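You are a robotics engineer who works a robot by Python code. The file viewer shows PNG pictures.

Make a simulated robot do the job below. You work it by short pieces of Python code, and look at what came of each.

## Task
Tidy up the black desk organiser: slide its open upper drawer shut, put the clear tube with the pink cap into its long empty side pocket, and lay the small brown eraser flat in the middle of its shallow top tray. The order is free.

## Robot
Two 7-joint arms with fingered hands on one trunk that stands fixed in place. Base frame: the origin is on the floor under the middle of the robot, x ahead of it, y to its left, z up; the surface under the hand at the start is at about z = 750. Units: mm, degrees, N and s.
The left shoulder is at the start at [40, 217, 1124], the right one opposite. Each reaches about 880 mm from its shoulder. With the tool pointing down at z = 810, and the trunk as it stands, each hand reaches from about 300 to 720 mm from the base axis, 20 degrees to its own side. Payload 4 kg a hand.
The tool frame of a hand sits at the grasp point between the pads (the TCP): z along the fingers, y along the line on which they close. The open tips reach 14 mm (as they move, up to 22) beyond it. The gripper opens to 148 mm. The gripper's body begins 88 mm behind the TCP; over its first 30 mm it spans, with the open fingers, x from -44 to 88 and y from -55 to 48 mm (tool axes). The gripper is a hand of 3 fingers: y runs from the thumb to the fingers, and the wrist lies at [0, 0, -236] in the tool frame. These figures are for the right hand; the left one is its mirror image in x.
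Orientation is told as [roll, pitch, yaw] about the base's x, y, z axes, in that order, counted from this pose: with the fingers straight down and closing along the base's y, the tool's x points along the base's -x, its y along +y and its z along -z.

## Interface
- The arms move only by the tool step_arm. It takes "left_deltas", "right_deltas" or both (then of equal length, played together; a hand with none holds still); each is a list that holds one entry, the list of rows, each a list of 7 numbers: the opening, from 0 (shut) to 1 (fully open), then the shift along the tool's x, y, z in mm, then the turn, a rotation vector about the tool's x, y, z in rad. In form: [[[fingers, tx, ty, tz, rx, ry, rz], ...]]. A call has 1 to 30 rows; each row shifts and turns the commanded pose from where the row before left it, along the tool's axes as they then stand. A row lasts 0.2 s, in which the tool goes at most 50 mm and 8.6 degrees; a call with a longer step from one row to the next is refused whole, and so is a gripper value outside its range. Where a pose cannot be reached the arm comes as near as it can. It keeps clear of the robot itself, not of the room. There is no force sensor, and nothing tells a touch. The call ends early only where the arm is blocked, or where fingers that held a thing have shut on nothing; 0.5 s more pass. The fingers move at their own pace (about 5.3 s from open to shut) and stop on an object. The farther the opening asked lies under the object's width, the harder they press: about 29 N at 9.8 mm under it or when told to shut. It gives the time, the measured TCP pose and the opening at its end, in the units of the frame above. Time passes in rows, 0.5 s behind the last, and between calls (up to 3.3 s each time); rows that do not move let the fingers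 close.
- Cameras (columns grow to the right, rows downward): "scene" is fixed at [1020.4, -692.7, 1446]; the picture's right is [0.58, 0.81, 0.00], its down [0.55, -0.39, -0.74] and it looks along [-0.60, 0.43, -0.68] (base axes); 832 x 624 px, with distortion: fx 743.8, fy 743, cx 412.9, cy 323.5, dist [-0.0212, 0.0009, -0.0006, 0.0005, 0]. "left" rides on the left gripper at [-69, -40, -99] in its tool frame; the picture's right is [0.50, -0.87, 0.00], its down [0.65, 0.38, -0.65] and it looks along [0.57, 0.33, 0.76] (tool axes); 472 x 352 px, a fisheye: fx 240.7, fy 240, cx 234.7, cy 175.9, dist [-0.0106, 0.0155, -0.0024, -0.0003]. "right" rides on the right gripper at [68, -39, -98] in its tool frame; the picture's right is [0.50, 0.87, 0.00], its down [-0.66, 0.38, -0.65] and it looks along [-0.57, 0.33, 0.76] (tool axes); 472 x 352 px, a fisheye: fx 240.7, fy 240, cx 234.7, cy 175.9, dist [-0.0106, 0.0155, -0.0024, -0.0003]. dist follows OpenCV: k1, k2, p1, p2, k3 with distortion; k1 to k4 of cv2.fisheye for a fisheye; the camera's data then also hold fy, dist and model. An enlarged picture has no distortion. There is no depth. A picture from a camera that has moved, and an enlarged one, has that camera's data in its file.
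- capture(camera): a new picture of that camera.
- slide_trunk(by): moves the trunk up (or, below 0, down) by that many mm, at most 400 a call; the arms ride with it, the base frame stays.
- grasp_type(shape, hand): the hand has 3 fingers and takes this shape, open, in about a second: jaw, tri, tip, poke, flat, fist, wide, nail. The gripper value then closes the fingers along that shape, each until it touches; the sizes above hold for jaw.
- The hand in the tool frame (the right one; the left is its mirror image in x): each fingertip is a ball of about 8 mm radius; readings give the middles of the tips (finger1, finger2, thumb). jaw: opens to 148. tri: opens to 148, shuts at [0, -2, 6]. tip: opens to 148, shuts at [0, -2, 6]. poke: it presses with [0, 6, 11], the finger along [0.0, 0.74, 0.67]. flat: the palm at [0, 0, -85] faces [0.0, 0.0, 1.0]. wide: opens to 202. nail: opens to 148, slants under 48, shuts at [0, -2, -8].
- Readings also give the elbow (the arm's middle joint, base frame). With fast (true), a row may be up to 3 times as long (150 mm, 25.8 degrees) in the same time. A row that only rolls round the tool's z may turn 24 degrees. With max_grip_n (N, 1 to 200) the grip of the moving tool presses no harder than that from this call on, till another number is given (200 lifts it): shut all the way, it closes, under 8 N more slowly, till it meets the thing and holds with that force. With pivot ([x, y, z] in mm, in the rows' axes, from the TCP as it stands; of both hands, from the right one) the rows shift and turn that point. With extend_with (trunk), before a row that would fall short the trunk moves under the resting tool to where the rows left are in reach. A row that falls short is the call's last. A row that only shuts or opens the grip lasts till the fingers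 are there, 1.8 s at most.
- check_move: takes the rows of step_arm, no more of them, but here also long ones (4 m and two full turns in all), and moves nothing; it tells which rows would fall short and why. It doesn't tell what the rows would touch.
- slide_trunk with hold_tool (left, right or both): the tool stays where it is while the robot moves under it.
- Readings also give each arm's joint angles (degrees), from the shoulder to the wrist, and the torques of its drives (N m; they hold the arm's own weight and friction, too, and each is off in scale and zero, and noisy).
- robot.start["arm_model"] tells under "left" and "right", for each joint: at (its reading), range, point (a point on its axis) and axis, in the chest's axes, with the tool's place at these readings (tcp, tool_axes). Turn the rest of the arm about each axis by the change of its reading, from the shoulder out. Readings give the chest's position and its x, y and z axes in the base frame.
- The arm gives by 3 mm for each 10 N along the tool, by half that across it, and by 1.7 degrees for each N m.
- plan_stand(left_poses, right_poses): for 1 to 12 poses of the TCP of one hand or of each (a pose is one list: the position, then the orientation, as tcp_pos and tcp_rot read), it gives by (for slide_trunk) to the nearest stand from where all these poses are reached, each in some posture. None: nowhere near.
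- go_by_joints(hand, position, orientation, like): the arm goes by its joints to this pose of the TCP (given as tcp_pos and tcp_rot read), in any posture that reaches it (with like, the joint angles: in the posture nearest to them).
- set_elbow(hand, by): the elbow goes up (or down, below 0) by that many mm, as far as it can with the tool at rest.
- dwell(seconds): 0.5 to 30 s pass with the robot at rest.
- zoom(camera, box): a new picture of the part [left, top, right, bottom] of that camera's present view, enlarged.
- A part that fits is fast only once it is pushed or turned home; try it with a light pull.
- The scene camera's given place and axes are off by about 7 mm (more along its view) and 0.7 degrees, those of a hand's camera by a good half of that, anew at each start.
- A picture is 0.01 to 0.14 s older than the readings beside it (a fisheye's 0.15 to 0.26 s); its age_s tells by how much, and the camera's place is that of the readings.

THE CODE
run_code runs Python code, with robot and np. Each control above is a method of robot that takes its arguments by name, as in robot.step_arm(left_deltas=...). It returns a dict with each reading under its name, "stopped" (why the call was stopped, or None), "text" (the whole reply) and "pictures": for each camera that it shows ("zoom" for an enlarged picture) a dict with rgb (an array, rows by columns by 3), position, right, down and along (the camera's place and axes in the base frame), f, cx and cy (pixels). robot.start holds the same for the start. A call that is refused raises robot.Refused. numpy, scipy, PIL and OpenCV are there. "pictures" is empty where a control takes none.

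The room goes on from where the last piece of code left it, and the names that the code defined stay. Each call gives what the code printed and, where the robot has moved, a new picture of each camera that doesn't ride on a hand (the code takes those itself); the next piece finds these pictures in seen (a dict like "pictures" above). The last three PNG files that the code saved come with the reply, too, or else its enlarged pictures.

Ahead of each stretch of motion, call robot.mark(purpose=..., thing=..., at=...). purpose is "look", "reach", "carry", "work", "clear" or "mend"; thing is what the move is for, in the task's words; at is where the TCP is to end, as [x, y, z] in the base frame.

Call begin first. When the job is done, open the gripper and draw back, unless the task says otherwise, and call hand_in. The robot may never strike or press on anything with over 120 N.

Request:
begin()

```text
The code runs in /workdir/runs/start0.
time_s: 0.0
left_tcp_pos: [522.7, -17.3, 1052.8]
left_tcp_rot: [0.2, 0.0, 0.1]
left_grip_width: 147.6
left_shape: jaw
left_fingertips: [[-71.3, 41.3, 5.7], [70.1, 41.8, 5.5], [0.0, -82.7, 6.3]]
left_joint angles: [112.3, 6.2, -95.2, 72.5, -106.4, 115.2, -62.1]
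left_joint torques: [29.41, 1.29, 5.14, 1.11, -0.24, 0.39, -0.45]
left_elbow: [378.6, 225.2, 1259.8]
right_tcp_pos: [308.7, -461.0, 1114.7]
right_tcp_rot: [0.1, 0.1, 0.0]
right_grip_width: 148.1
right_shape: jaw
right_fingertips: [[71.2, 40.6, 6.6], [-71.4, 40.7, 5.8], [0.1, -82.2, 5.0]]
right_joint angles: [9.8, 118.6, 8.1, 109.7, -97.2, 118.8, 71.0]
right_joint torques: [4.92, 13.05, 4.07, -2.65, -0.12, 0.11, 0.06]
right_elbow: [37.8, -534.7, 1303.2]
trunk travel left (down, up): [-294.0, 212.0]
chest position: [3.4, -1.0, 1122.7]
chest axes: [[1.0, 0.0002, -0.0036], [-0.0002, 1.0, 0.002], [0.0036, -0.002, 1.0]]
at 0 s; pictures: scene
```

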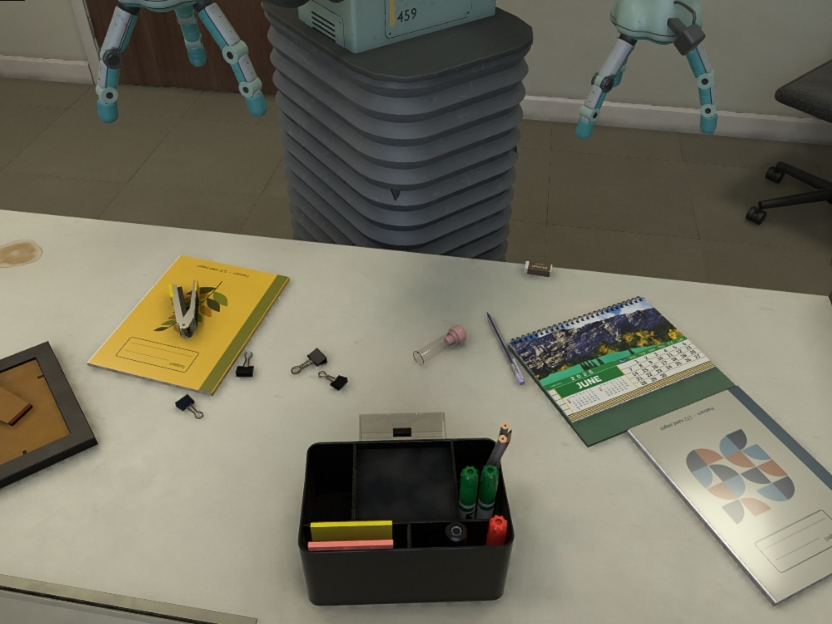

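```python
import numpy as np, cv2
from PIL import Image
print(robot.start.keys())
p=robot.start['pictures']['scene']
print({k:v for k,v in p.items() if k!='rgb'})
print(robot.start['arm_model'])
z1=robot.zoom(camera='scene',box=[280,390,540,620])
z2=robot.zoom(camera='scene',box=[390,300,500,385])
z3=robot.zoom(camera='scene',box=[490,235,590,310])
for z in (z1,z2,z3):
    print({k:v for k,v in z['pictures']['zoom'].items() if k!='rgb'}, z['pictures']['zoom']['rgb'].shape)
```

```text
dict_keys(['stopped', 'text', 'time_s', 'left_tcp_pos', 'left_tcp_rot', 'left_grip_width', 'left_shape', 'left_fingertips', 'left_joint angles', 'left_joint torques', 'left_elbow', 'right_tcp_pos', 'right_tcp_rot', 'right_grip_width', 'right_shape', 'right_fingertips', 'right_joint angles', 'right_joint torques', 'right_elbow', 'trunk travel left (down, up)', 'chest position', 'chest axes', 'pictures', 'arm_model'])
{'position': array([1020.4, -692.7, 1446. ]), 'right': array([0.5826, 0.8127, 0.    ]), 'down': array([ 0.549 , -0.3936, -0.7374]), 'along': array([-0.5993,  0.4296, -0.6755]), 'f': 743.8, 'cx': 412.9, 'cy': 323.5, 'fy': 743.0, 'dist': array([-0.0212,  0.0009, -0.0006,  0.0005,  0.    ]), 'model': 'radial', 'age_s': 0.037}
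{'left': {'at': [112.29, 6.17, -95.24, 72.5, -106.44, 115.21, -62.11], 'range': [[-66.0, 170.0], [-23.0, 147.0], [-147.0, 147.0], [2.0, 144.0], [-164.0, 164.0], [-164.0, 164.0], [-172.0, 172.0]], 'point': [[35.9, 148.7, 0.7], [35.9, 218.9, 0.5], [136.6, 230.7, 42.2], [375.4, 228.6, 138.1], [436.4, 159.6, 156.1], [512.7, -12.6, 170.2], [513.1, -12.8, 115.2]], 'axis': [[0.0, -1.0, 0.002], [-0.3827, 0.0019, 0.9239], [-0.9185, -0.1082, -0.3802], [0.372, 0.0889, -0.924], [-0.4039, 0.9117, -0.0748], [0.4009, 0.7673, 0.5006], [-0.0069, 0.0031, 1.0]], 'slides': [False, False, False, False, False, False, False], 'tcp': [514.3, -13.3, -65.5], 'tool_axes': [[-1.0, -0.001, -0.0069], [-0.001, 1.0, -0.0031], [0.0069, -0.0031, -1.0]]}, 'right': {'at': [9.82, 118.63, 8.08, 109.74, -97.24, 118.83, 70.99], 'range': [[-66.0, 170.0], [-23.0, 147.0], [-147.0, 147.0], [2.0, 144.0], [-164.0, 164.0], [-164.0, 164.0], [-172.0, 172.0]], 'point': [[35.9, -144.1, 1.3], [35.9, -214.3, 1.4], [26.8, -310.3, 53.3], [34.1, -532.5, 183.2], [123.7, -524.6, 209.9], [298.5, -456.5, 231.9], [298.9, -456.7, 176.9]], 'axis': [[0.0, -1.0, 0.002], [-0.9847, -0.0003, -0.1741], [-0.0834, -0.8768, 0.4736], [-0.2897, 0.476, 0.8303], [0.9256, 0.3602, 0.1165], [0.2853, 0.8174, -0.5005], [0.0065, -0.0026, -1.0]], 'slides': [False, False, False, False, False, False, False], 'tcp': [300.1, -457.1, -3.8], 'tool_axes': [[-1.0, 0.0, -0.0065], [0.0, 1.0, -0.0026], [0.0065, -0.0026, -1.0]]}}
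{'position': array([1020.4, -692.7, 1446. ]), 'right': array([0.5826, 0.8127, 0.    ]), 'down': array([ 0.549 , -0.3936, -0.7374]), 'along': array([-0.5993,  0.4296, -0.6755]), 'f': 2013.4, 'cx': 424.1, 'cy': -180.4, 'age_s': 0.037} (627, 832, 3)
{'position': array([1020.4, -692.7, 1446. ]), 'right': array([0.5826, 0.8127, 0.    ]), 'down': array([ 0.549 , -0.3936, -0.7374]), 'along': array([-0.5993,  0.4296, -0.6755]), 'f': 5480.2, 'cx': 179.4, 'cy': 173.1, 'age_s': 0.037} (627, 832, 3)
{'position': array([1020.4, -692.7, 1446. ]), 'right': array([0.5826, 0.8127, 0.    ]), 'down': array([ 0.549 , -0.3936, -0.7374]), 'along': array([-0.5993,  0.4296, -0.6755]), 'f': 6180.0, 'cx': -640.9, 'cy': 737.8, 'age_s': 0.037} (627, 832, 3)
at 0 s; pictures: 002_zoom.png, 003_zoom.png, 004_zoom.png
```

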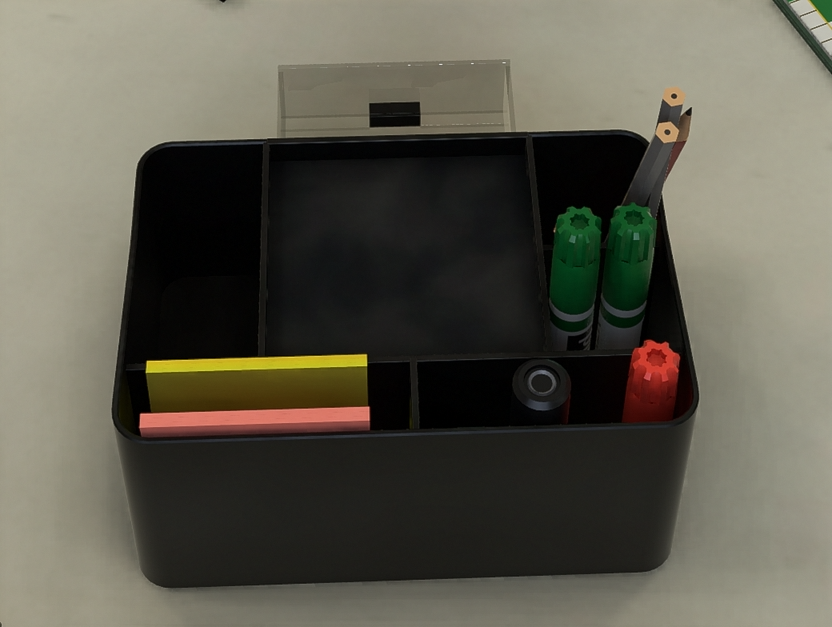

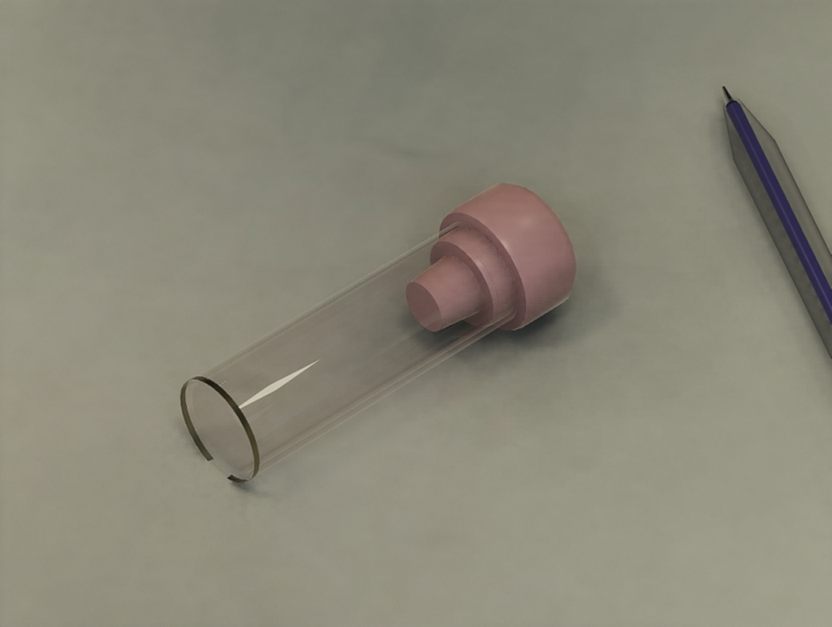

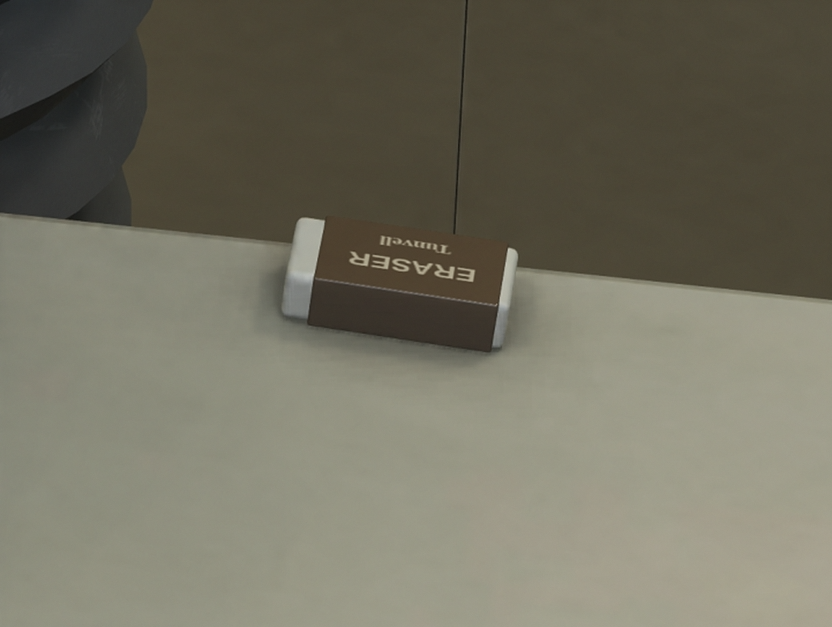

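```python
from scipy.spatial.transform import Rotation as Rot
Z1,Z2,Z3=[z['pictures']['zoom'] for z in (z1,z2,z3)]
S0=robot.start['pictures']['scene']
def ray(p,u,v):
    K=np.array([[p['f'],0,p['cx']],[0,p.get('fy',p['f']),p['cy']],[0,0,1]],float)
    pt=np.array([[[u,v]]],float)
    m=p.get('model',None)
    if m is None or 'dist' not in p:
        x,y=(u-K[0,2])/K[0,0],(v-K[1,2])/K[1,1]
    elif 'fish' in m:
        x,y=cv2.fisheye.undistortPoints(pt,K,np.array(p['dist'],float))[0,0]
    else:
        x,y=cv2.undistortPoints(pt,K,np.array(p['dist'],float))[0,0]
    d=x*np.array(p['right'])+y*np.array(p['down'])+np.array(p['along'])
    return np.array(p['position'],float),d/np.linalg.norm(d)
def onz(p,u,v,z):
    o,d=ray(p,u,v); return o+d*(z-o[2])/d[2]
def proj(p,P):
    P=np.atleast_2d(np.array(P,float))-np.array(p['position'])
    c=np.stack([P@np.array(p['right']),P@np.array(p['down']),P@np.array(p['along'])],1)
    K=np.array([[p['f'],0,p['cx']],[0,p.get('fy',p['f']),p['cy']],[0,0,1]],float)
    m=p.get('model',None)
    if m is None or 'dist' not in p:
        return np.stack([c[:,0]/c[:,2]*K[0,0]+K[0,2],c[:,1]/c[:,2]*K[1,1]+K[1,2]],1)
    if 'fish' in m:
        return cv2.fisheye.projectPoints(c.reshape(-1,1,3),np.zeros(3),np.zeros(3),K,np.array(p['dist'],float))[0].reshape(-1,2)
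    return cv2.projectPoints(c.reshape(-1,1,3),np.zeros(3),np.zeros(3),K,np.array(p['dist'],float))[0].reshape(-1,2)
def tri(*obs):
    A=np.zeros((3,3));b=np.zeros(3);rs=[]
    for p,u,v in obs:
        o,d=ray(p,u,v);M=np.eye(3)-np.outer(d,d);A+=M;b+=M@o;rs.append((o,M))
    X=np.linalg.solve(A,b)
    return X,[round(float(np.linalg.norm(M@(X-o))),1) for o,M in rs]
np.set_printoptions(precision=1,suppress=True)
def save(p,name,s=1,gamma=1.0):
    im=p['rgb']
    if gamma!=1: im=(255*(im/255.)**gamma).astype(np.uint8)
    im=Image.fromarray(im)
    if s!=1: im=im.resize((int(im.width*s),int(im.height*s)),Image.LANCZOS)
    im.save(name)
L0=robot.capture(camera='left')['pictures']['left']
R0=robot.capture(camera='right')['pictures']['right']
print({k:v for k,v in L0.items() if k!='rgb'})
save(L0,'L0.png',2);save(R0,'R0.png',2)
print('tube',onz(Z2,220,428,760),onz(Z2,540,243,763))
print('eraser',onz(Z3,308,324,750),onz(Z3,492,351,750))
print('org bottom',onz(Z1,165,587,750),onz(Z1,650,570,750))
for z in (820,830,840,850,860):
    print(z,onz(Z1,140,438,z),onz(Z1,675,424,z),onz(Z1,160,143,z),onz(Z1,630,130,z))
print('edge',onz(S0,0,210,750),onz(S0,828,295,750))
```

```text
{'position': array([ 591. ,  -56.8, 1152.3]), 'right': array([-0.5, -0.9, -0. ]), 'down': array([-0.7,  0.4,  0.7]), 'along': array([-0.6,  0.3, -0.8]), 'f': 240.7, 'cx': 234.7, 'cy': 175.9, 'fy': 240.0, 'dist': array([-0.,  0., -0., -0.]), 'model': 'fisheye', 'age_s': 0.246}
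tube [ 470.  -289.4  760. ] [ 468. -216.  763.]
eraser [412.8 -47.2 750. ] [437.7 -25.6 750. ]
org bottom [ 682.  -565.4  750. ] [ 779.2 -418.7  750. ]
820 [ 664.4 -558.   820. ] [ 767.8 -404.6  820. ] [ 557.1 -487.9  820. ] [ 659.4 -334.1  820. ]
830 [ 670.1 -560.2  830. ] [ 771.8 -409.2  830. ] [ 564.5 -491.1  830. ] [ 665.2 -339.9  830. ]
840 [ 675.8 -562.3  840. ] [ 775.9 -413.8  840. ] [ 571.9 -494.4  840. ] [ 670.9 -345.6  840. ]
850 [ 681.5 -564.5  850. ] [ 779.9 -418.4  850. ] [ 579.3 -497.7  850. ] [ 676.7 -351.3  850. ]
860 [ 687.2 -566.6  860. ] [ 783.9 -423.   860. ] [ 586.7 -501.   860. ] [ 682.5 -357.   860. ]
edge [-229.6 -648.8  750. ] [704.9 276.1 750. ]
at 0 s; pictures: L0.png, R0.png
```

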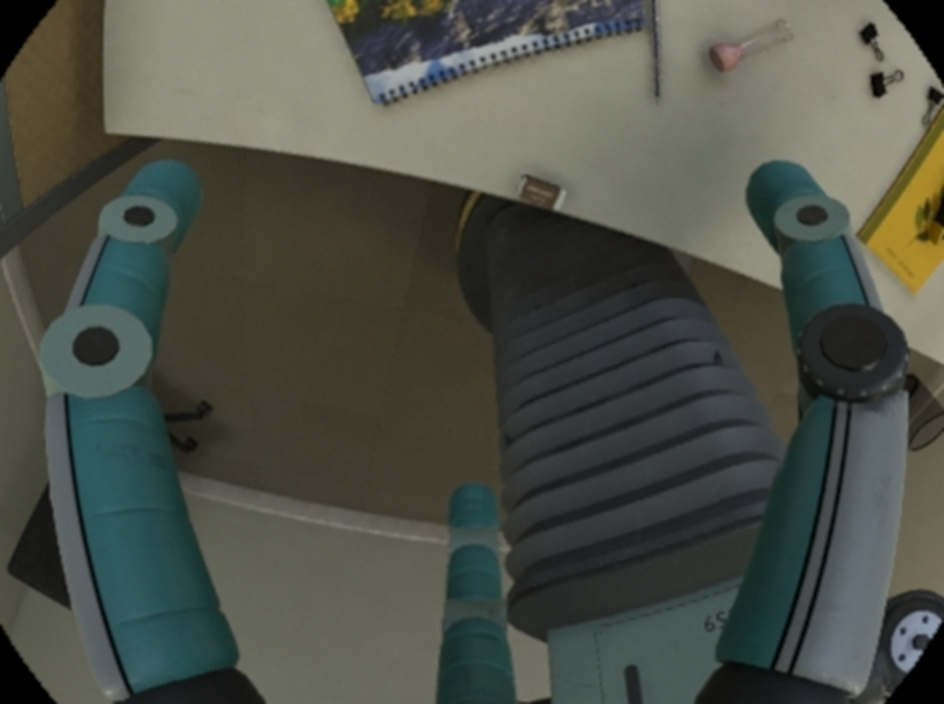

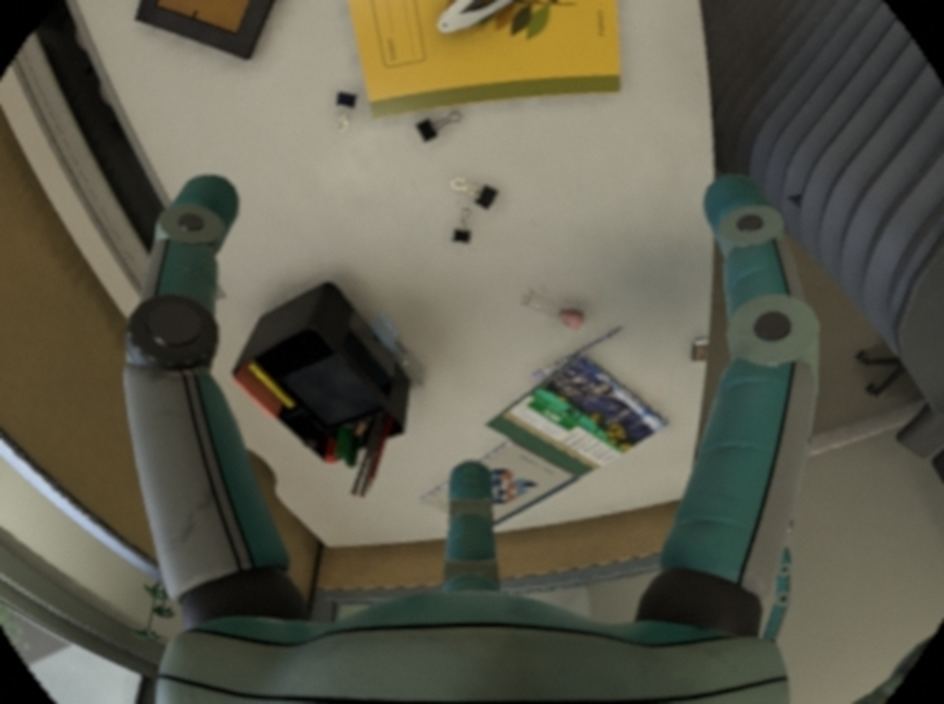

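```python
RZ1=robot.zoom(camera='right',box=[105,130,225,255])['pictures']['zoom']
RZ2=robot.zoom(camera='right',box=[250,125,370,215])['pictures']['zoom']
LZ1=robot.zoom(camera='left',box=[240,0,410,127])['pictures']['zoom']
save(RZ1,'a.png',1,0.6);save(RZ2,'b.png');save(LZ1,'c.png')
np.set_printoptions(precision=3)
for z in (RZ1,RZ2,LZ1): print({k:v for k,v in z.items() if k!='rgb'},z['rgb'].shape)
np.set_printoptions(precision=1)
```

```text
{'position': array([ 239.4, -500.9, 1212.7]), 'right': array([-0.501,  0.866,  0.003]), 'down': array([0.656, 0.377, 0.654]), 'along': array([ 0.565,  0.329, -0.756]), 'f': 788.8, 'cx': 498.7, 'cy': 169.8, 'age_s': 0.217} (472, 472, 3)
{'position': array([ 239.4, -500.9, 1212.7]), 'right': array([-0.501,  0.866,  0.003]), 'down': array([0.656, 0.377, 0.654]), 'along': array([ 0.565,  0.329, -0.756]), 'f': 815.3, 'cx': -52.3, 'cy': 259.2, 'age_s': 0.217} (472, 472, 3)
{'position': array([ 591. ,  -56.8, 1152.3]), 'right': array([-0.499, -0.867, -0.001]), 'down': array([-0.655,  0.376,  0.655]), 'along': array([-0.567,  0.327, -0.756]), 'f': 409.6, 'cx': -9.3, 'cy': 520.2, 'age_s': 0.246} (472, 472, 3)
at 0 s; pictures: a.png, b.png, c.png
```

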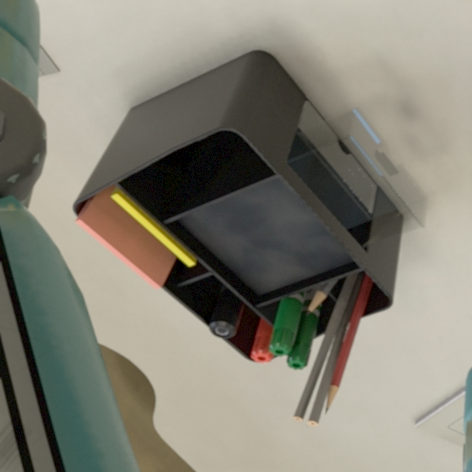

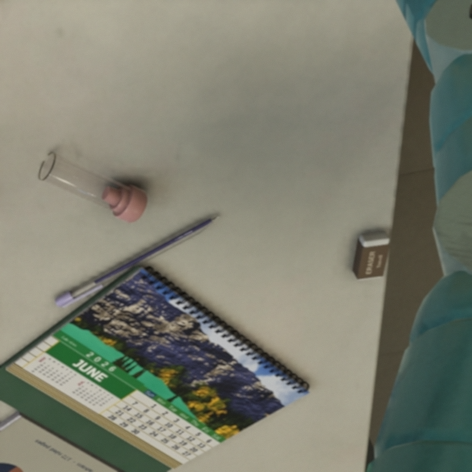

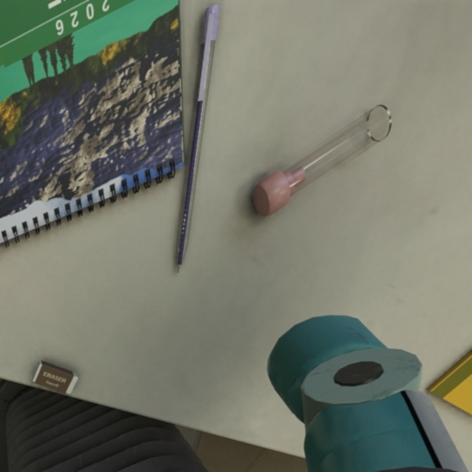

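```python
RZ3=robot.zoom(camera='right',box=[160,145,222,207])['pictures']['zoom']
RZ4=robot.zoom(camera='right',box=[112,135,192,215])['pictures']['zoom']
Z4=robot.zoom(camera='scene',box=[335,395,475,500])['pictures']['zoom']
save(RZ3,'a.png',2,0.7);save(RZ4,'b.png',2,0.5);save(Z4,'c.png',1.3,0.6)
```

```text
at 0 s; pictures: a.png, b.png, c.png
```

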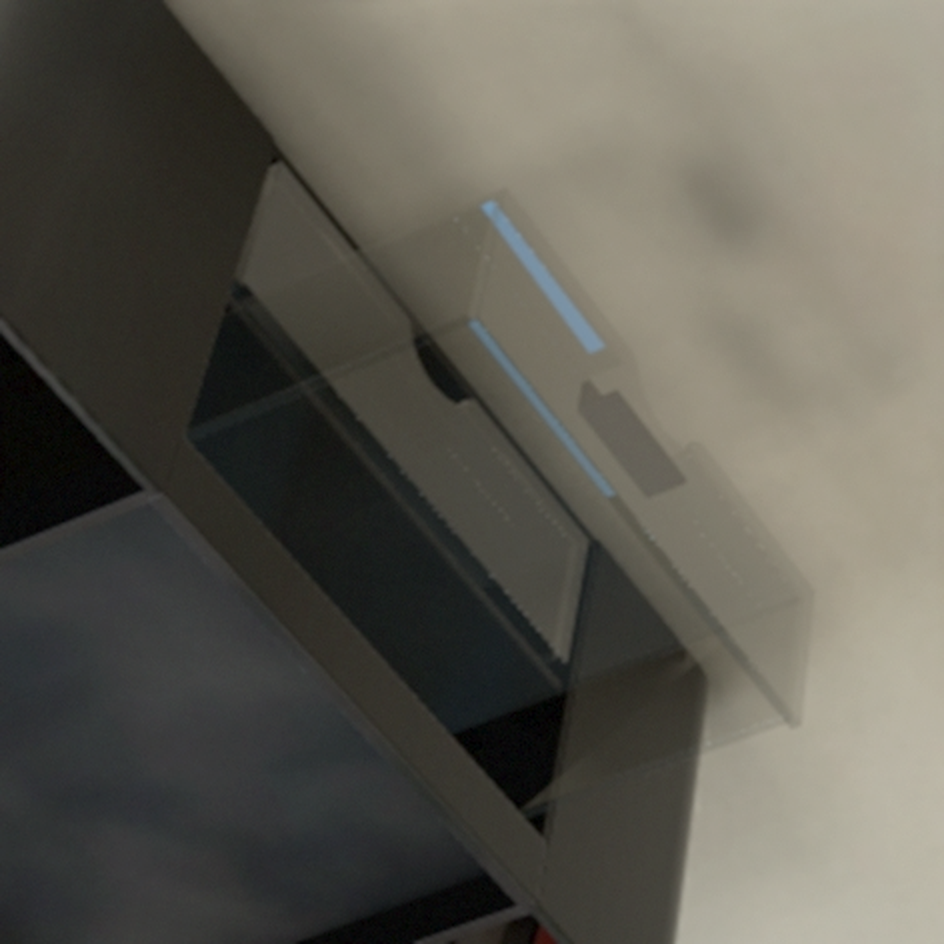

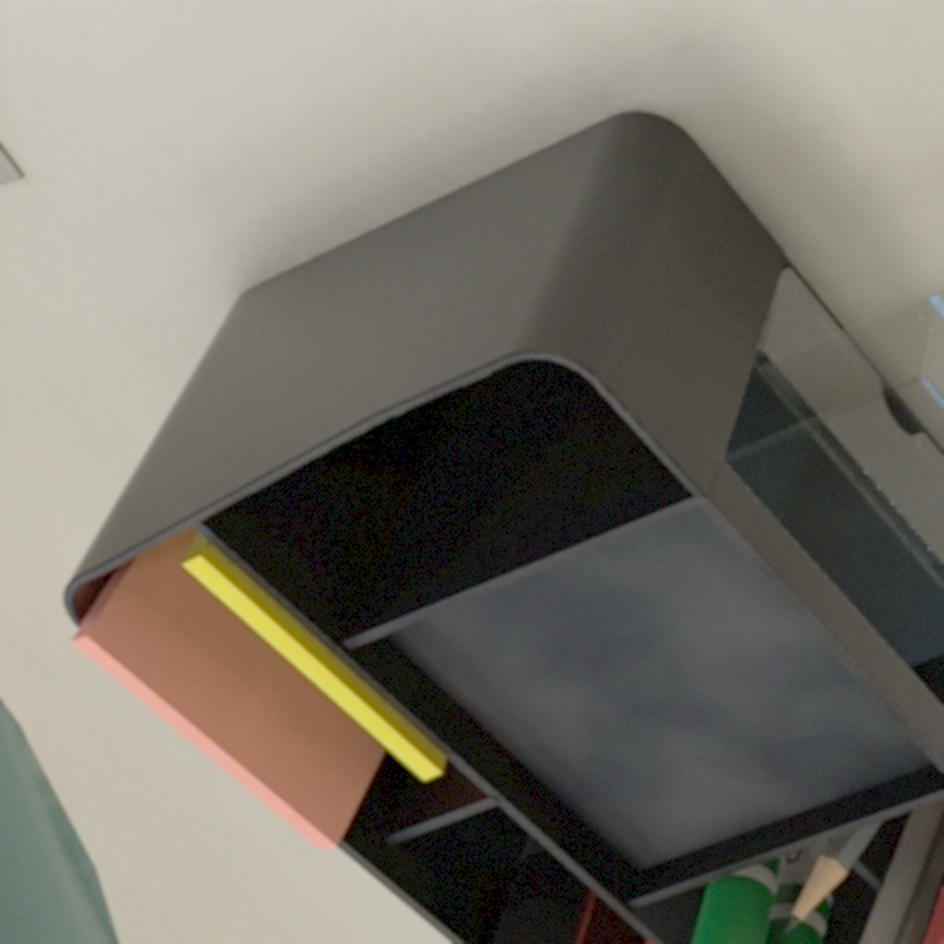

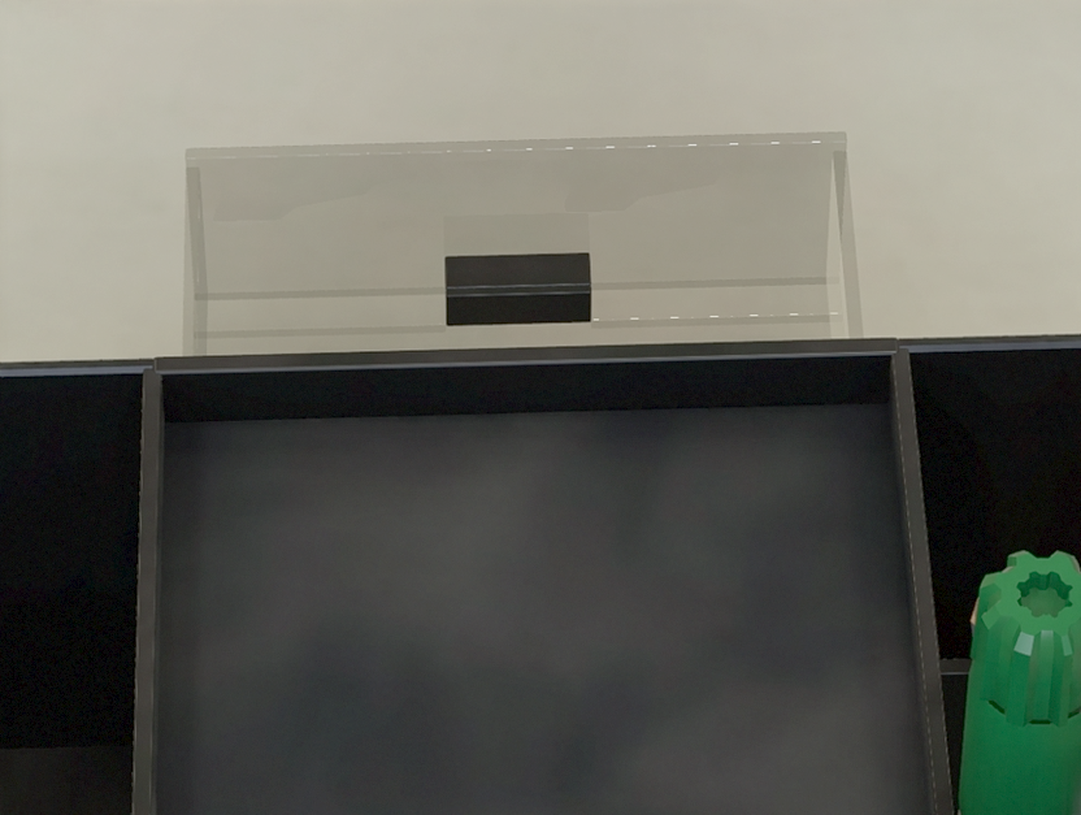

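```python
F={
'A':[(Z4,152/1.3,365/1.3),(RZ3,152/2,492/2)],
'B':[(Z4,900/1.3,346/1.3),(RZ3,533/2,907/2)],
'D1':[(Z4,186/1.3,149/1.3),(RZ3,474/2,319/2)],
'D2':[(Z4,846/1.3,132/1.3),(RZ3,799/2,725/2)],
'yel1':[(Z1,146,361),(RZ4,198/2,555/2)],
'yel2':[(Z1,367,354),(RZ4,445/2,771/2)],
'pink1':[(Z1,140,414),(RZ4,82/2,633/2)],
'pencil':[(Z1,673,96),(RZ1,313,423)],
'pencil2':[(Z1,667,132),(RZ1,299,419)],
'blk':[(Z1,541,381),(RZ1,222,331)],
'pentip':[(Z2,724,87),(RZ2,218,214),(LZ1,178,271)],
'tubeb':[(Z2,220,429),(RZ2,47,166),(LZ1,379,123)],
'eras':[(Z3,411,260),(RZ2,375,262),(LZ1,54,379)],
}
for k,v in F.items(): print(k,*tri(*v))
LZ2=robot.zoom(camera='left',box=[240,66,300,126])['pictures']['zoom']
LZ3=robot.zoom(camera='left',box=[345,0,405,55])['pictures']['zoom']
RZ5=robot.zoom(camera='right',box=[252,125,312,185])['pictures']['zoom']
RZ6=robot.zoom(camera='right',box=[320,145,380,205])['pictures']['zoom']
save(LZ2,'a.png',2);save(LZ3,'b.png',2);save(RZ5,'c.png',2)
```

```text
A [ 592.5 -458.   836.9] [1.9, 1.9]
B [ 647.4 -374.6  835.8] [1.3, 1.3]
D1 [ 552.2 -427.8  822.4] [1.9, 1.9]
D2 [ 603.5 -350.1  821.2] [0.9, 0.9]
yel1 [ 653.3 -543.6  842.6] [3.0, 3.0]
yel2 [ 694.2 -480.5  841.4] [2.4, 2.4]
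pink1 [ 675.9 -558.   853. ] [2.8, 2.8]
pencil [ 714.9 -370.3  921.1] [0.6, 0.6]
pencil2 [ 722.6 -378.6  916.3] [1.0, 1.0]
blk [ 742.8 -443.6  852.9] [1.9, 1.9]
pentip [ 451.2 -157.9  756.2] [2.0, 2.5, 3.7]
tubeb [ 474.6 -292.6  765.2] [0.2, 4.8, 4.8]
eras [422.5 -31.6 762.1] [1.6, 0.5, 2.0]
at 0 s; pictures: a.png, b.png, c.png
```

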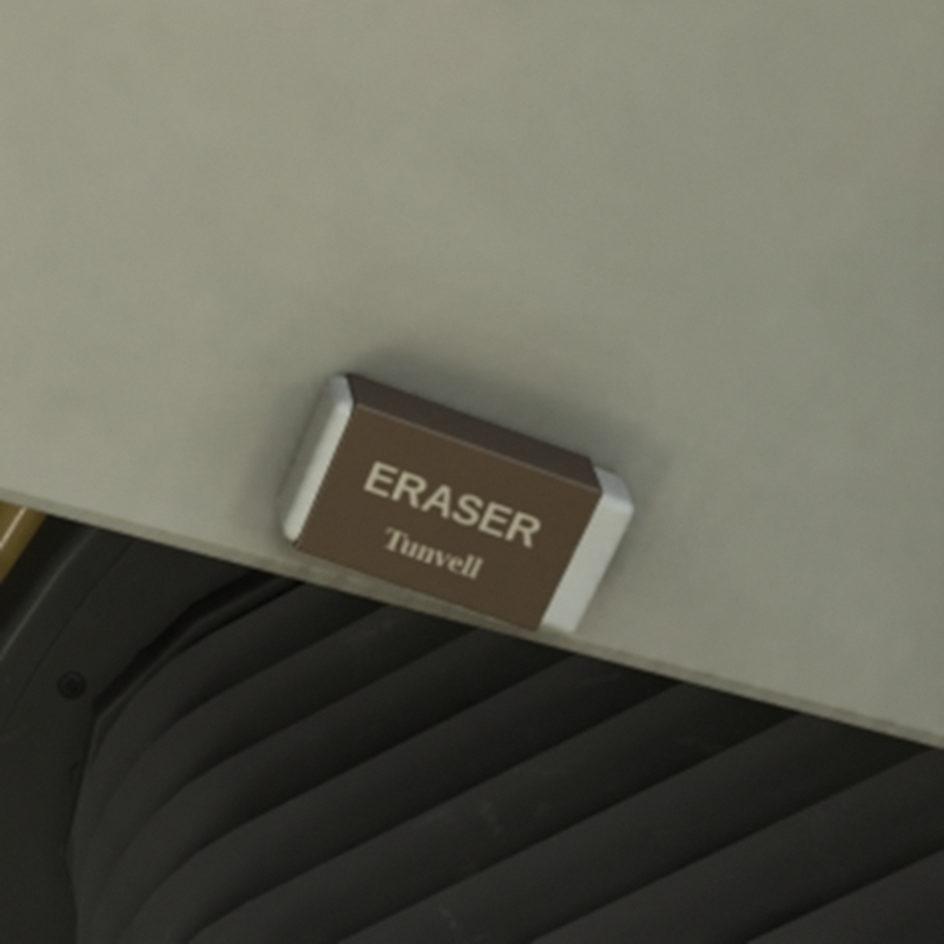

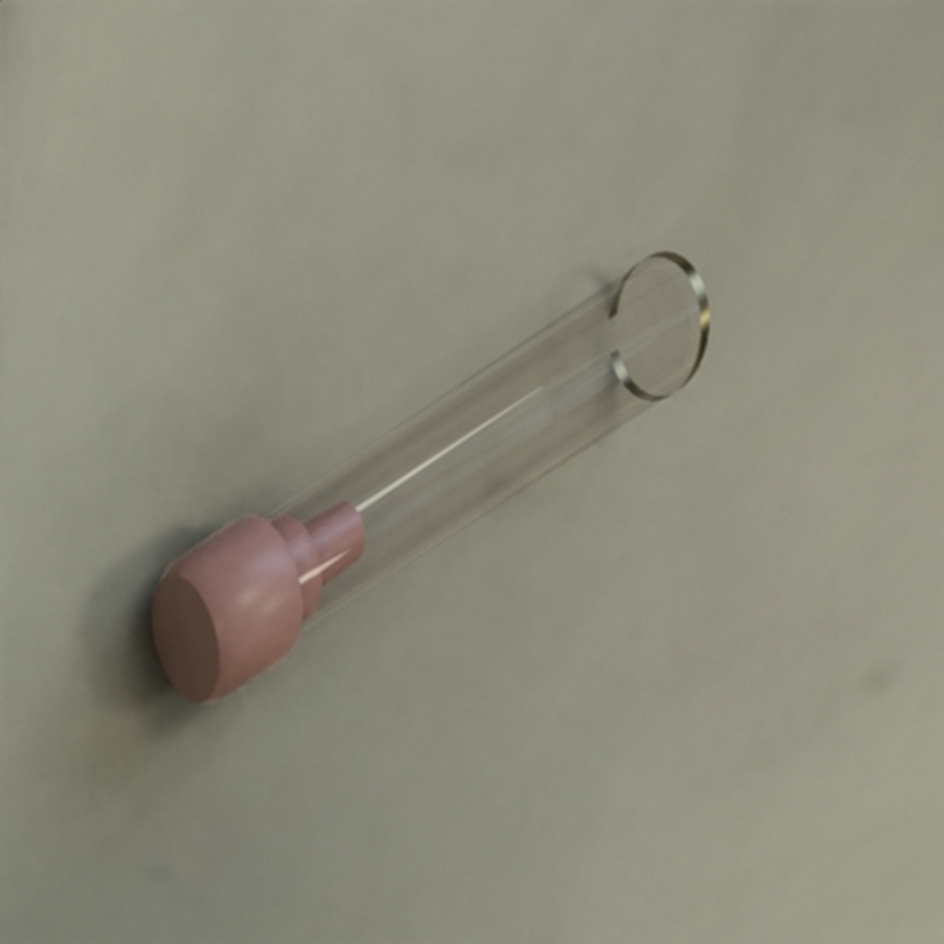

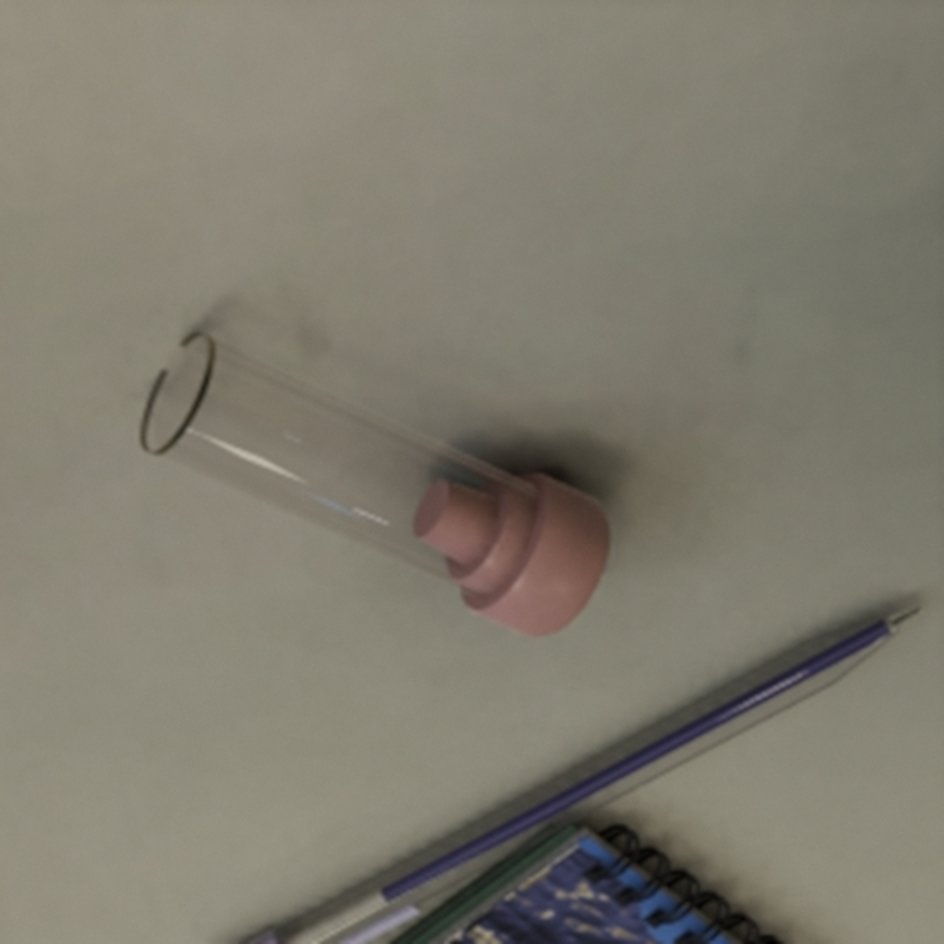

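```python
Z5=robot.zoom(camera='scene',box=[80,0,280,150])['pictures']['zoom']
Z6=robot.zoom(camera='scene',box=[550,0,750,150])['pictures']['zoom']
R_DOWN=np.diag([-1.,1,-1])
def Rm(rpy): return Rot.from_euler('xyz',rpy,degrees=True).as_matrix()@R_DOWN
def rpy(R): return Rot.from_matrix(R@R_DOWN.T).as_euler('xyz',degrees=True)
st=robot.start
def tipsW(st,h): return np.array(st[h+'_tcp_pos'])+np.array(st[h+'_fingertips'])@Rm(st[h+'_tcp_rot']).T
def draw(p,pts,name,s=1,gamma=1,rad=None,lines=()):
    im=(255*(p['rgb']/255.)**gamma).astype(np.uint8)
    im=cv2.resize(im,None,fx=s,fy=s,interpolation=cv2.INTER_CUBIC)
    for P in pts:
        q=(proj(p,P)[0]+.5)*s-.5
        cv2.drawMarker(im,(int(round(q[0])),int(round(q[1]))),(255,0,0),cv2.MARKER_CROSS,9,1)
        if rad:
            d=np.array(P)-p['position'];d/=np.linalg.norm(d)
            a=np.cross(d,[0,0,1.]);a/=np.linalg.norm(a);b=np.cross(d,a)
            c=proj(p,[np.array(P)+rad*(a*np.cos(t)+b*np.sin(t)) for t in np.linspace(0,6.283,40)])
            cv2.polylines(im,[np.round(((c+.5)*s-.5)*16).astype(np.int32)],True,(255,255,0),1,cv2.LINE_AA,4)
    for l in lines:
        l=np.array(l,float)
        ll=np.concatenate([np.linspace(l[i],l[i+1],12) for i in range(len(l)-1)])
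        c=proj(p,ll)
        cv2.polylines(im,[np.round(((c+.5)*s-.5)*16).astype(np.int32)],False,(0,255,0),1,cv2.LINE_AA,4)
    Image.fromarray(im).save(name)
draw(Z5,tipsW(st,'right'),'a.png',1.5,rad=8);draw(Z6,tipsW(st,'left'),'b.png',1.5,rad=8)
print(proj(Z5,tipsW(st,'right'))*1.5,proj(Z6,tipsW(st,'left'))*1.5)
save(RZ6,'c.png',2)
```

```text
[[ 746.9  390.8]
 [1114.3  689.5]
 [ 197.4  725.2]] [[994.5 788.4]
 [413.3 511.9]
 [223.1 832.6]]
at 0 s; pictures: a.png, b.png, c.png
```

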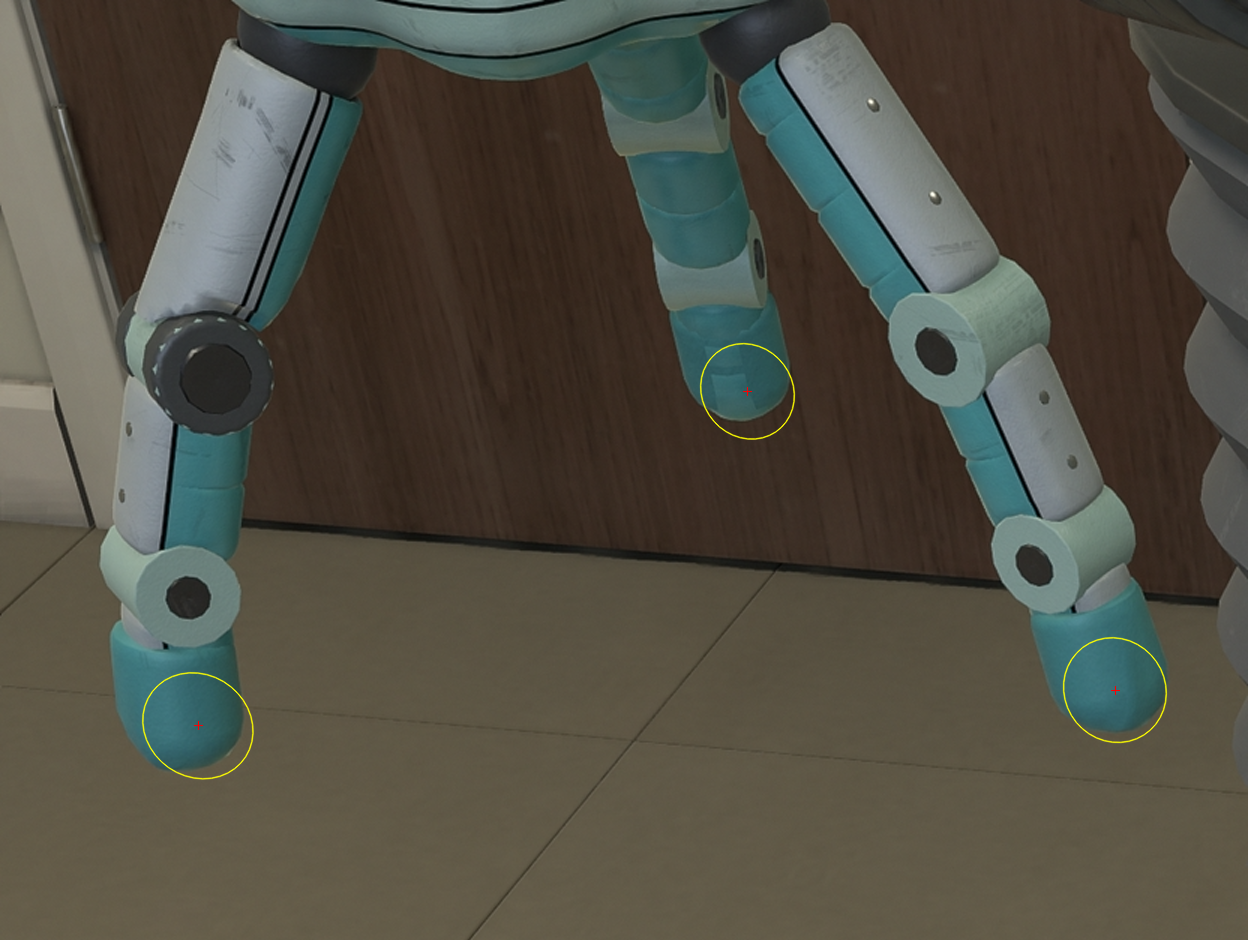

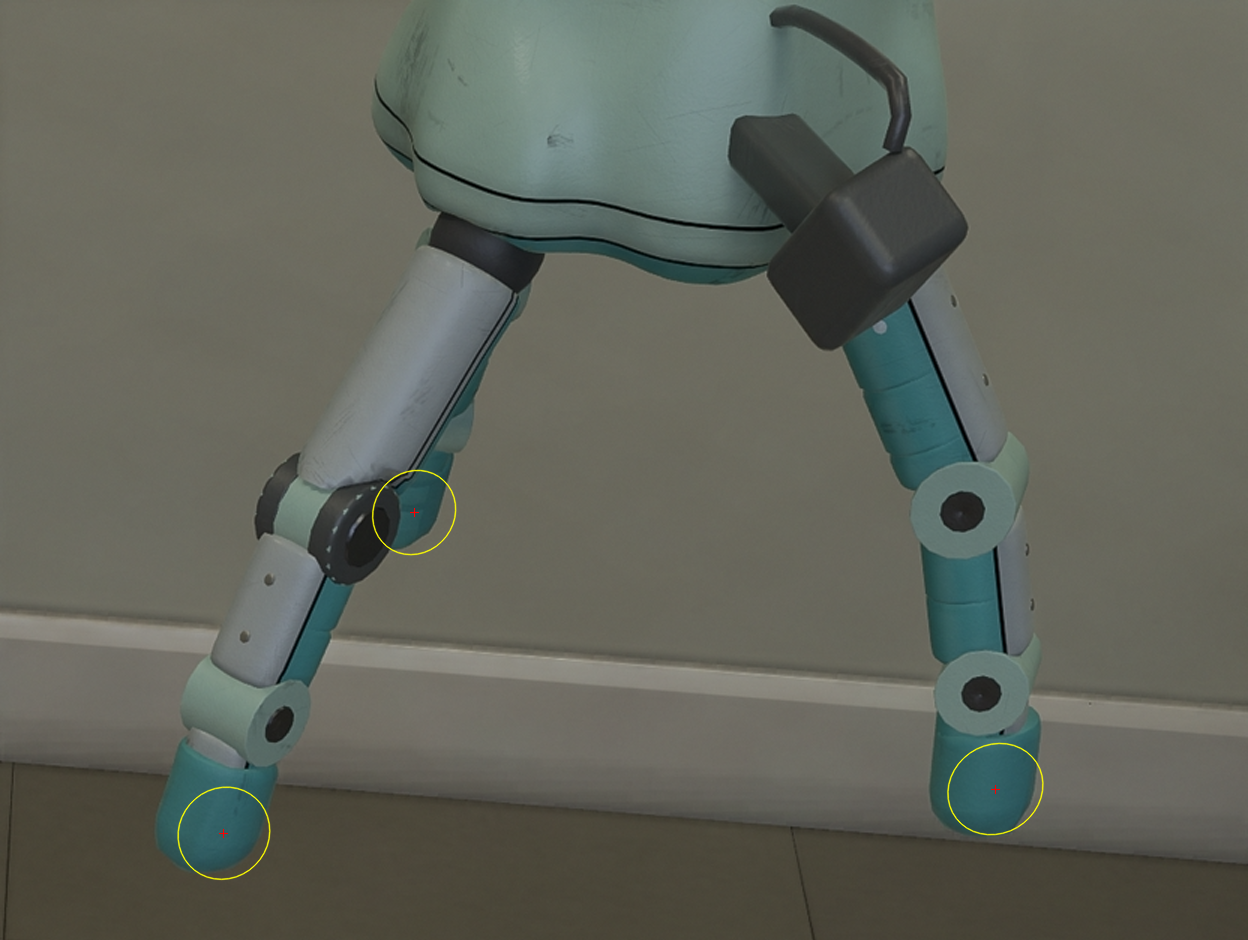

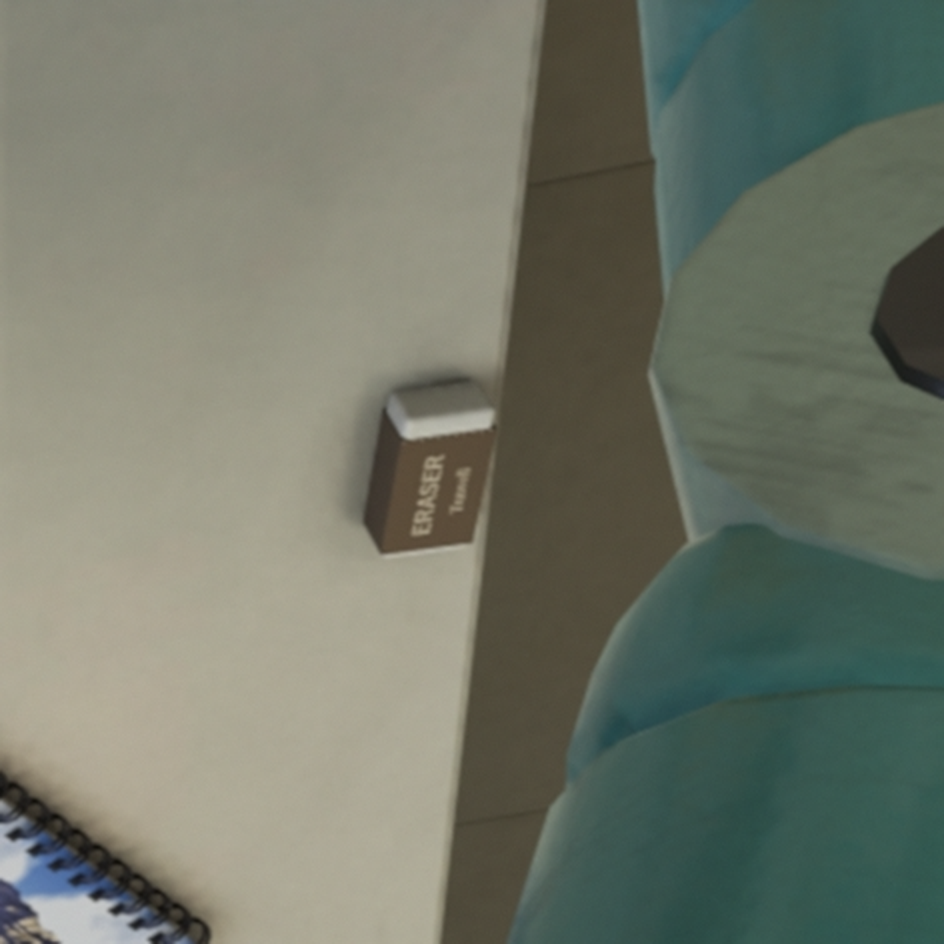

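```python
from scipy.optimize import least_squares
for p in (S0,Z1,Z2,Z3,Z4,Z5,Z6): p['cam']='scene'
for p in (L0,LZ1,LZ2,LZ3): p['cam']='left'
for p in (R0,RZ1,RZ2,RZ3,RZ4,RZ5,RZ6): p['cam']='right'
CORR={c:np.zeros(6) for c in ('scene','left','right')}
def cor(p,C=None):
    c=(C or CORR)[p['cam']]
    M=np.stack([p['right'],p['down'],p['along']],1).astype(float)
    U,_,V=np.linalg.svd(M);M=U@V
    q=dict(p);q['position']=np.array(p['position'])+M@c[:3]
    M2=M@Rot.from_rotvec(np.radians(c[3:])).as_matrix()
    q['right'],q['down'],q['along']=M2.T
    return q
def o(p,u,v,s=1): return (p,(u+.5)/s-.5,(v+.5)/s-.5)
F={
'A':[o(Z4,152,365,1.3),o(RZ3,152,492,2)],
'B':[o(Z4,900,346,1.3),o(RZ3,533,907,2)],
'D1':[o(Z4,186,149,1.3),o(RZ3,474,319,2)],
'D2':[o(Z4,846,132,1.3),o(RZ3,799,725,2)],
'yel1':[o(Z1,146,361),o(RZ4,198,555,2)],
'yel2':[o(Z1,367,354),o(RZ4,445,771,2)],
'pink1':[o(Z1,140,414),o(RZ4,82,633,2)],
'pencil':[o(Z1,673,96),o(RZ1,313,423)],
'pencil2':[o(Z1,667,132),o(RZ1,299,419)],
'blk':[o(Z1,541,381),o(RZ1,222,331)],
'pentip':[o(Z2,724,87),o(RZ5,918,608,2),o(LZ1,178,272)],
'tubeb':[o(Z2,220,429),o(RZ5,177,393,2),o(LZ3,660,326,2)],
'plug':[o(Z2,423,305),o(RZ5,432,510,2)],
'e1':[o(Z3,315,279),o(RZ6,405,440,2),o(LZ2,601,491,2)],
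'e2':[o(Z3,499,305),o(RZ6,382,554,2),o(LZ2,356,404,2)],
'e3':[o(Z3,508,241),o(RZ6,472,542,2),o(LZ2,297,547,2)],
'e4':[o(Z3,326,216),o(RZ6,495,429,2),o(LZ2,538,630,2)],
}
tr,tl=tipsW(st,'right'),tipsW(st,'left')
KN=[(tr[0],o(Z5,733,372,1.5)),(tr[1],o(Z5,1107,680,1.5)),(tr[2],o(Z5,182,716,1.5)),(tl[0],o(Z6,981,789,1.5)),(tl[2],o(Z6,208,823,1.5))]
print(proj(L0,tl)*2,proj(R0,tr)*2)
KN+=[(tl[0],o(L0,167,194,2)),(tl[1],o(L0,780,194,2)),(tl[2],o(L0,473,507,2)),(tr[0],o(R0,735,205,2)),(tr[1],o(R0,470,484,2)),(tr[2],o(R0,208,205,2))]
```

```text
[[190.1 194.9]
 [466.4 485.1]
 [747.4 192.5]] [[745.3 198.8]
 [467.  490.1]
 [187.1 202.1]]
at 0 s; pictures: none, as the robot has not moved
```

```python
def BA(F,KN,verbose=True):
    names=list(F);cams=['scene','left','right']
    X0=np.array([tri(*[(cor(p),u,v) for p,u,v in F[k]])[0] for k in names])
    def loc(p,u,v):
        o_,d=ray(p,u,v);M=np.stack([p['right'],p['down'],p['along']],1).astype(float)
        dl=np.linalg.solve(M,d);U,_,V=np.linalg.svd(M)
        return p['cam'],o_,U@V,dl/np.linalg.norm(dl)
    OB=[(i,loc(*ob)) for i,k in enumerate(names) for ob in F[k]]
    KB=[(X,loc(*ob)) for X,ob in KN]
    def res(x):
        C={c:(x[6*i:6*i+3],Rot.from_rotvec(np.radians(x[6*i+3:6*i+6])).as_matrix()) for i,c in enumerate(cams)}
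        P=x[18:].reshape(-1,3);r=[]
        def e(X,l):
            c,o_,M,dl=l;oo=o_+M@C[c][0];d=M@C[c][1]@dl;w=X-oo
            return w-d*(d@w)
        for i,l in OB: r.append(e(P[i],l)/0.5)
        for X,l in KB: r.append(e(X,l)/1.2)
        for i,c in enumerate(cams):
            k=1 if c=='scene' else .6
            r.append(x[6*i:6*i+6]/(k*np.array([4,4,8,.45,.45,.45])))
        return np.concatenate(r)
    x0=np.concatenate([CORR[c] for c in cams]+[X0.ravel()])
    s=least_squares(res,x0,loss='soft_l1',f_scale=2)
    for i,c in enumerate(cams): CORR[c]=s.x[6*i:6*i+6];print(c,np.round(CORR[c],2).tolist())
    out={}
    for k in names:
        X,e=tri(*[(cor(p),u,v) for p,u,v in F[k]]);out[k]=X
        if verbose: print(k,X,e)
    return out
PT=BA(F,KN)
draw(cor(L0),tl,'a.png',2,rad=8);draw(cor(R0),tr,'b.png',2,rad=8)
```

```text
scene [1.28, -0.68, -0.54, -0.17, 0.12, -0.16]
left [-0.06, -2.2, 15.95, 0.07, -0.08, 0.02]
right [-1.01, 0.94, -7.76, 0.1, 0.01, 0.02]
A [ 595.7 -458.6  836. ] [0.1, 0.1]
B [ 650.9 -374.5  835.4] [0.0, 0.0]
D1 [ 555.1 -427.9  820.6] [0.0, 0.0]
D2 [ 606.6 -349.5  819.9] [0.3, 0.3]
yel1 [ 656.7 -545.   842.6] [0.2, 0.2]
yel2 [ 697.8 -481.5  841.7] [0.2, 0.2]
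pink1 [ 679.3 -559.5  853.4] [0.1, 0.1]
pencil [ 718.8 -370.7  922.5] [0.2, 0.2]
pencil2 [ 726.5 -379.1  917.6] [0.1, 0.1]
blk [ 746.5 -444.4  853.8] [0.1, 0.1]
pentip [ 450.1 -152.   751.8] [0.2, 0.2, 0.2]
tubeb [ 473.1 -287.4  757.9] [0.0, 0.2, 0.2]
plug [ 470.4 -240.1  759.9] [0.2, 0.2]
e1 [415.7 -44.6 758.4] [0.1, 0.3, 0.2]
e2 [440.4 -23.4 758.6] [0.2, 0.1, 0.1]
e3 [428.2  -9.8 758.9] [0.2, 0.1, 0.1]
e4 [403.9 -31.3 759.2] [0.2, 0.1, 0.1]
at 0 s; pictures: a.png, b.png
```

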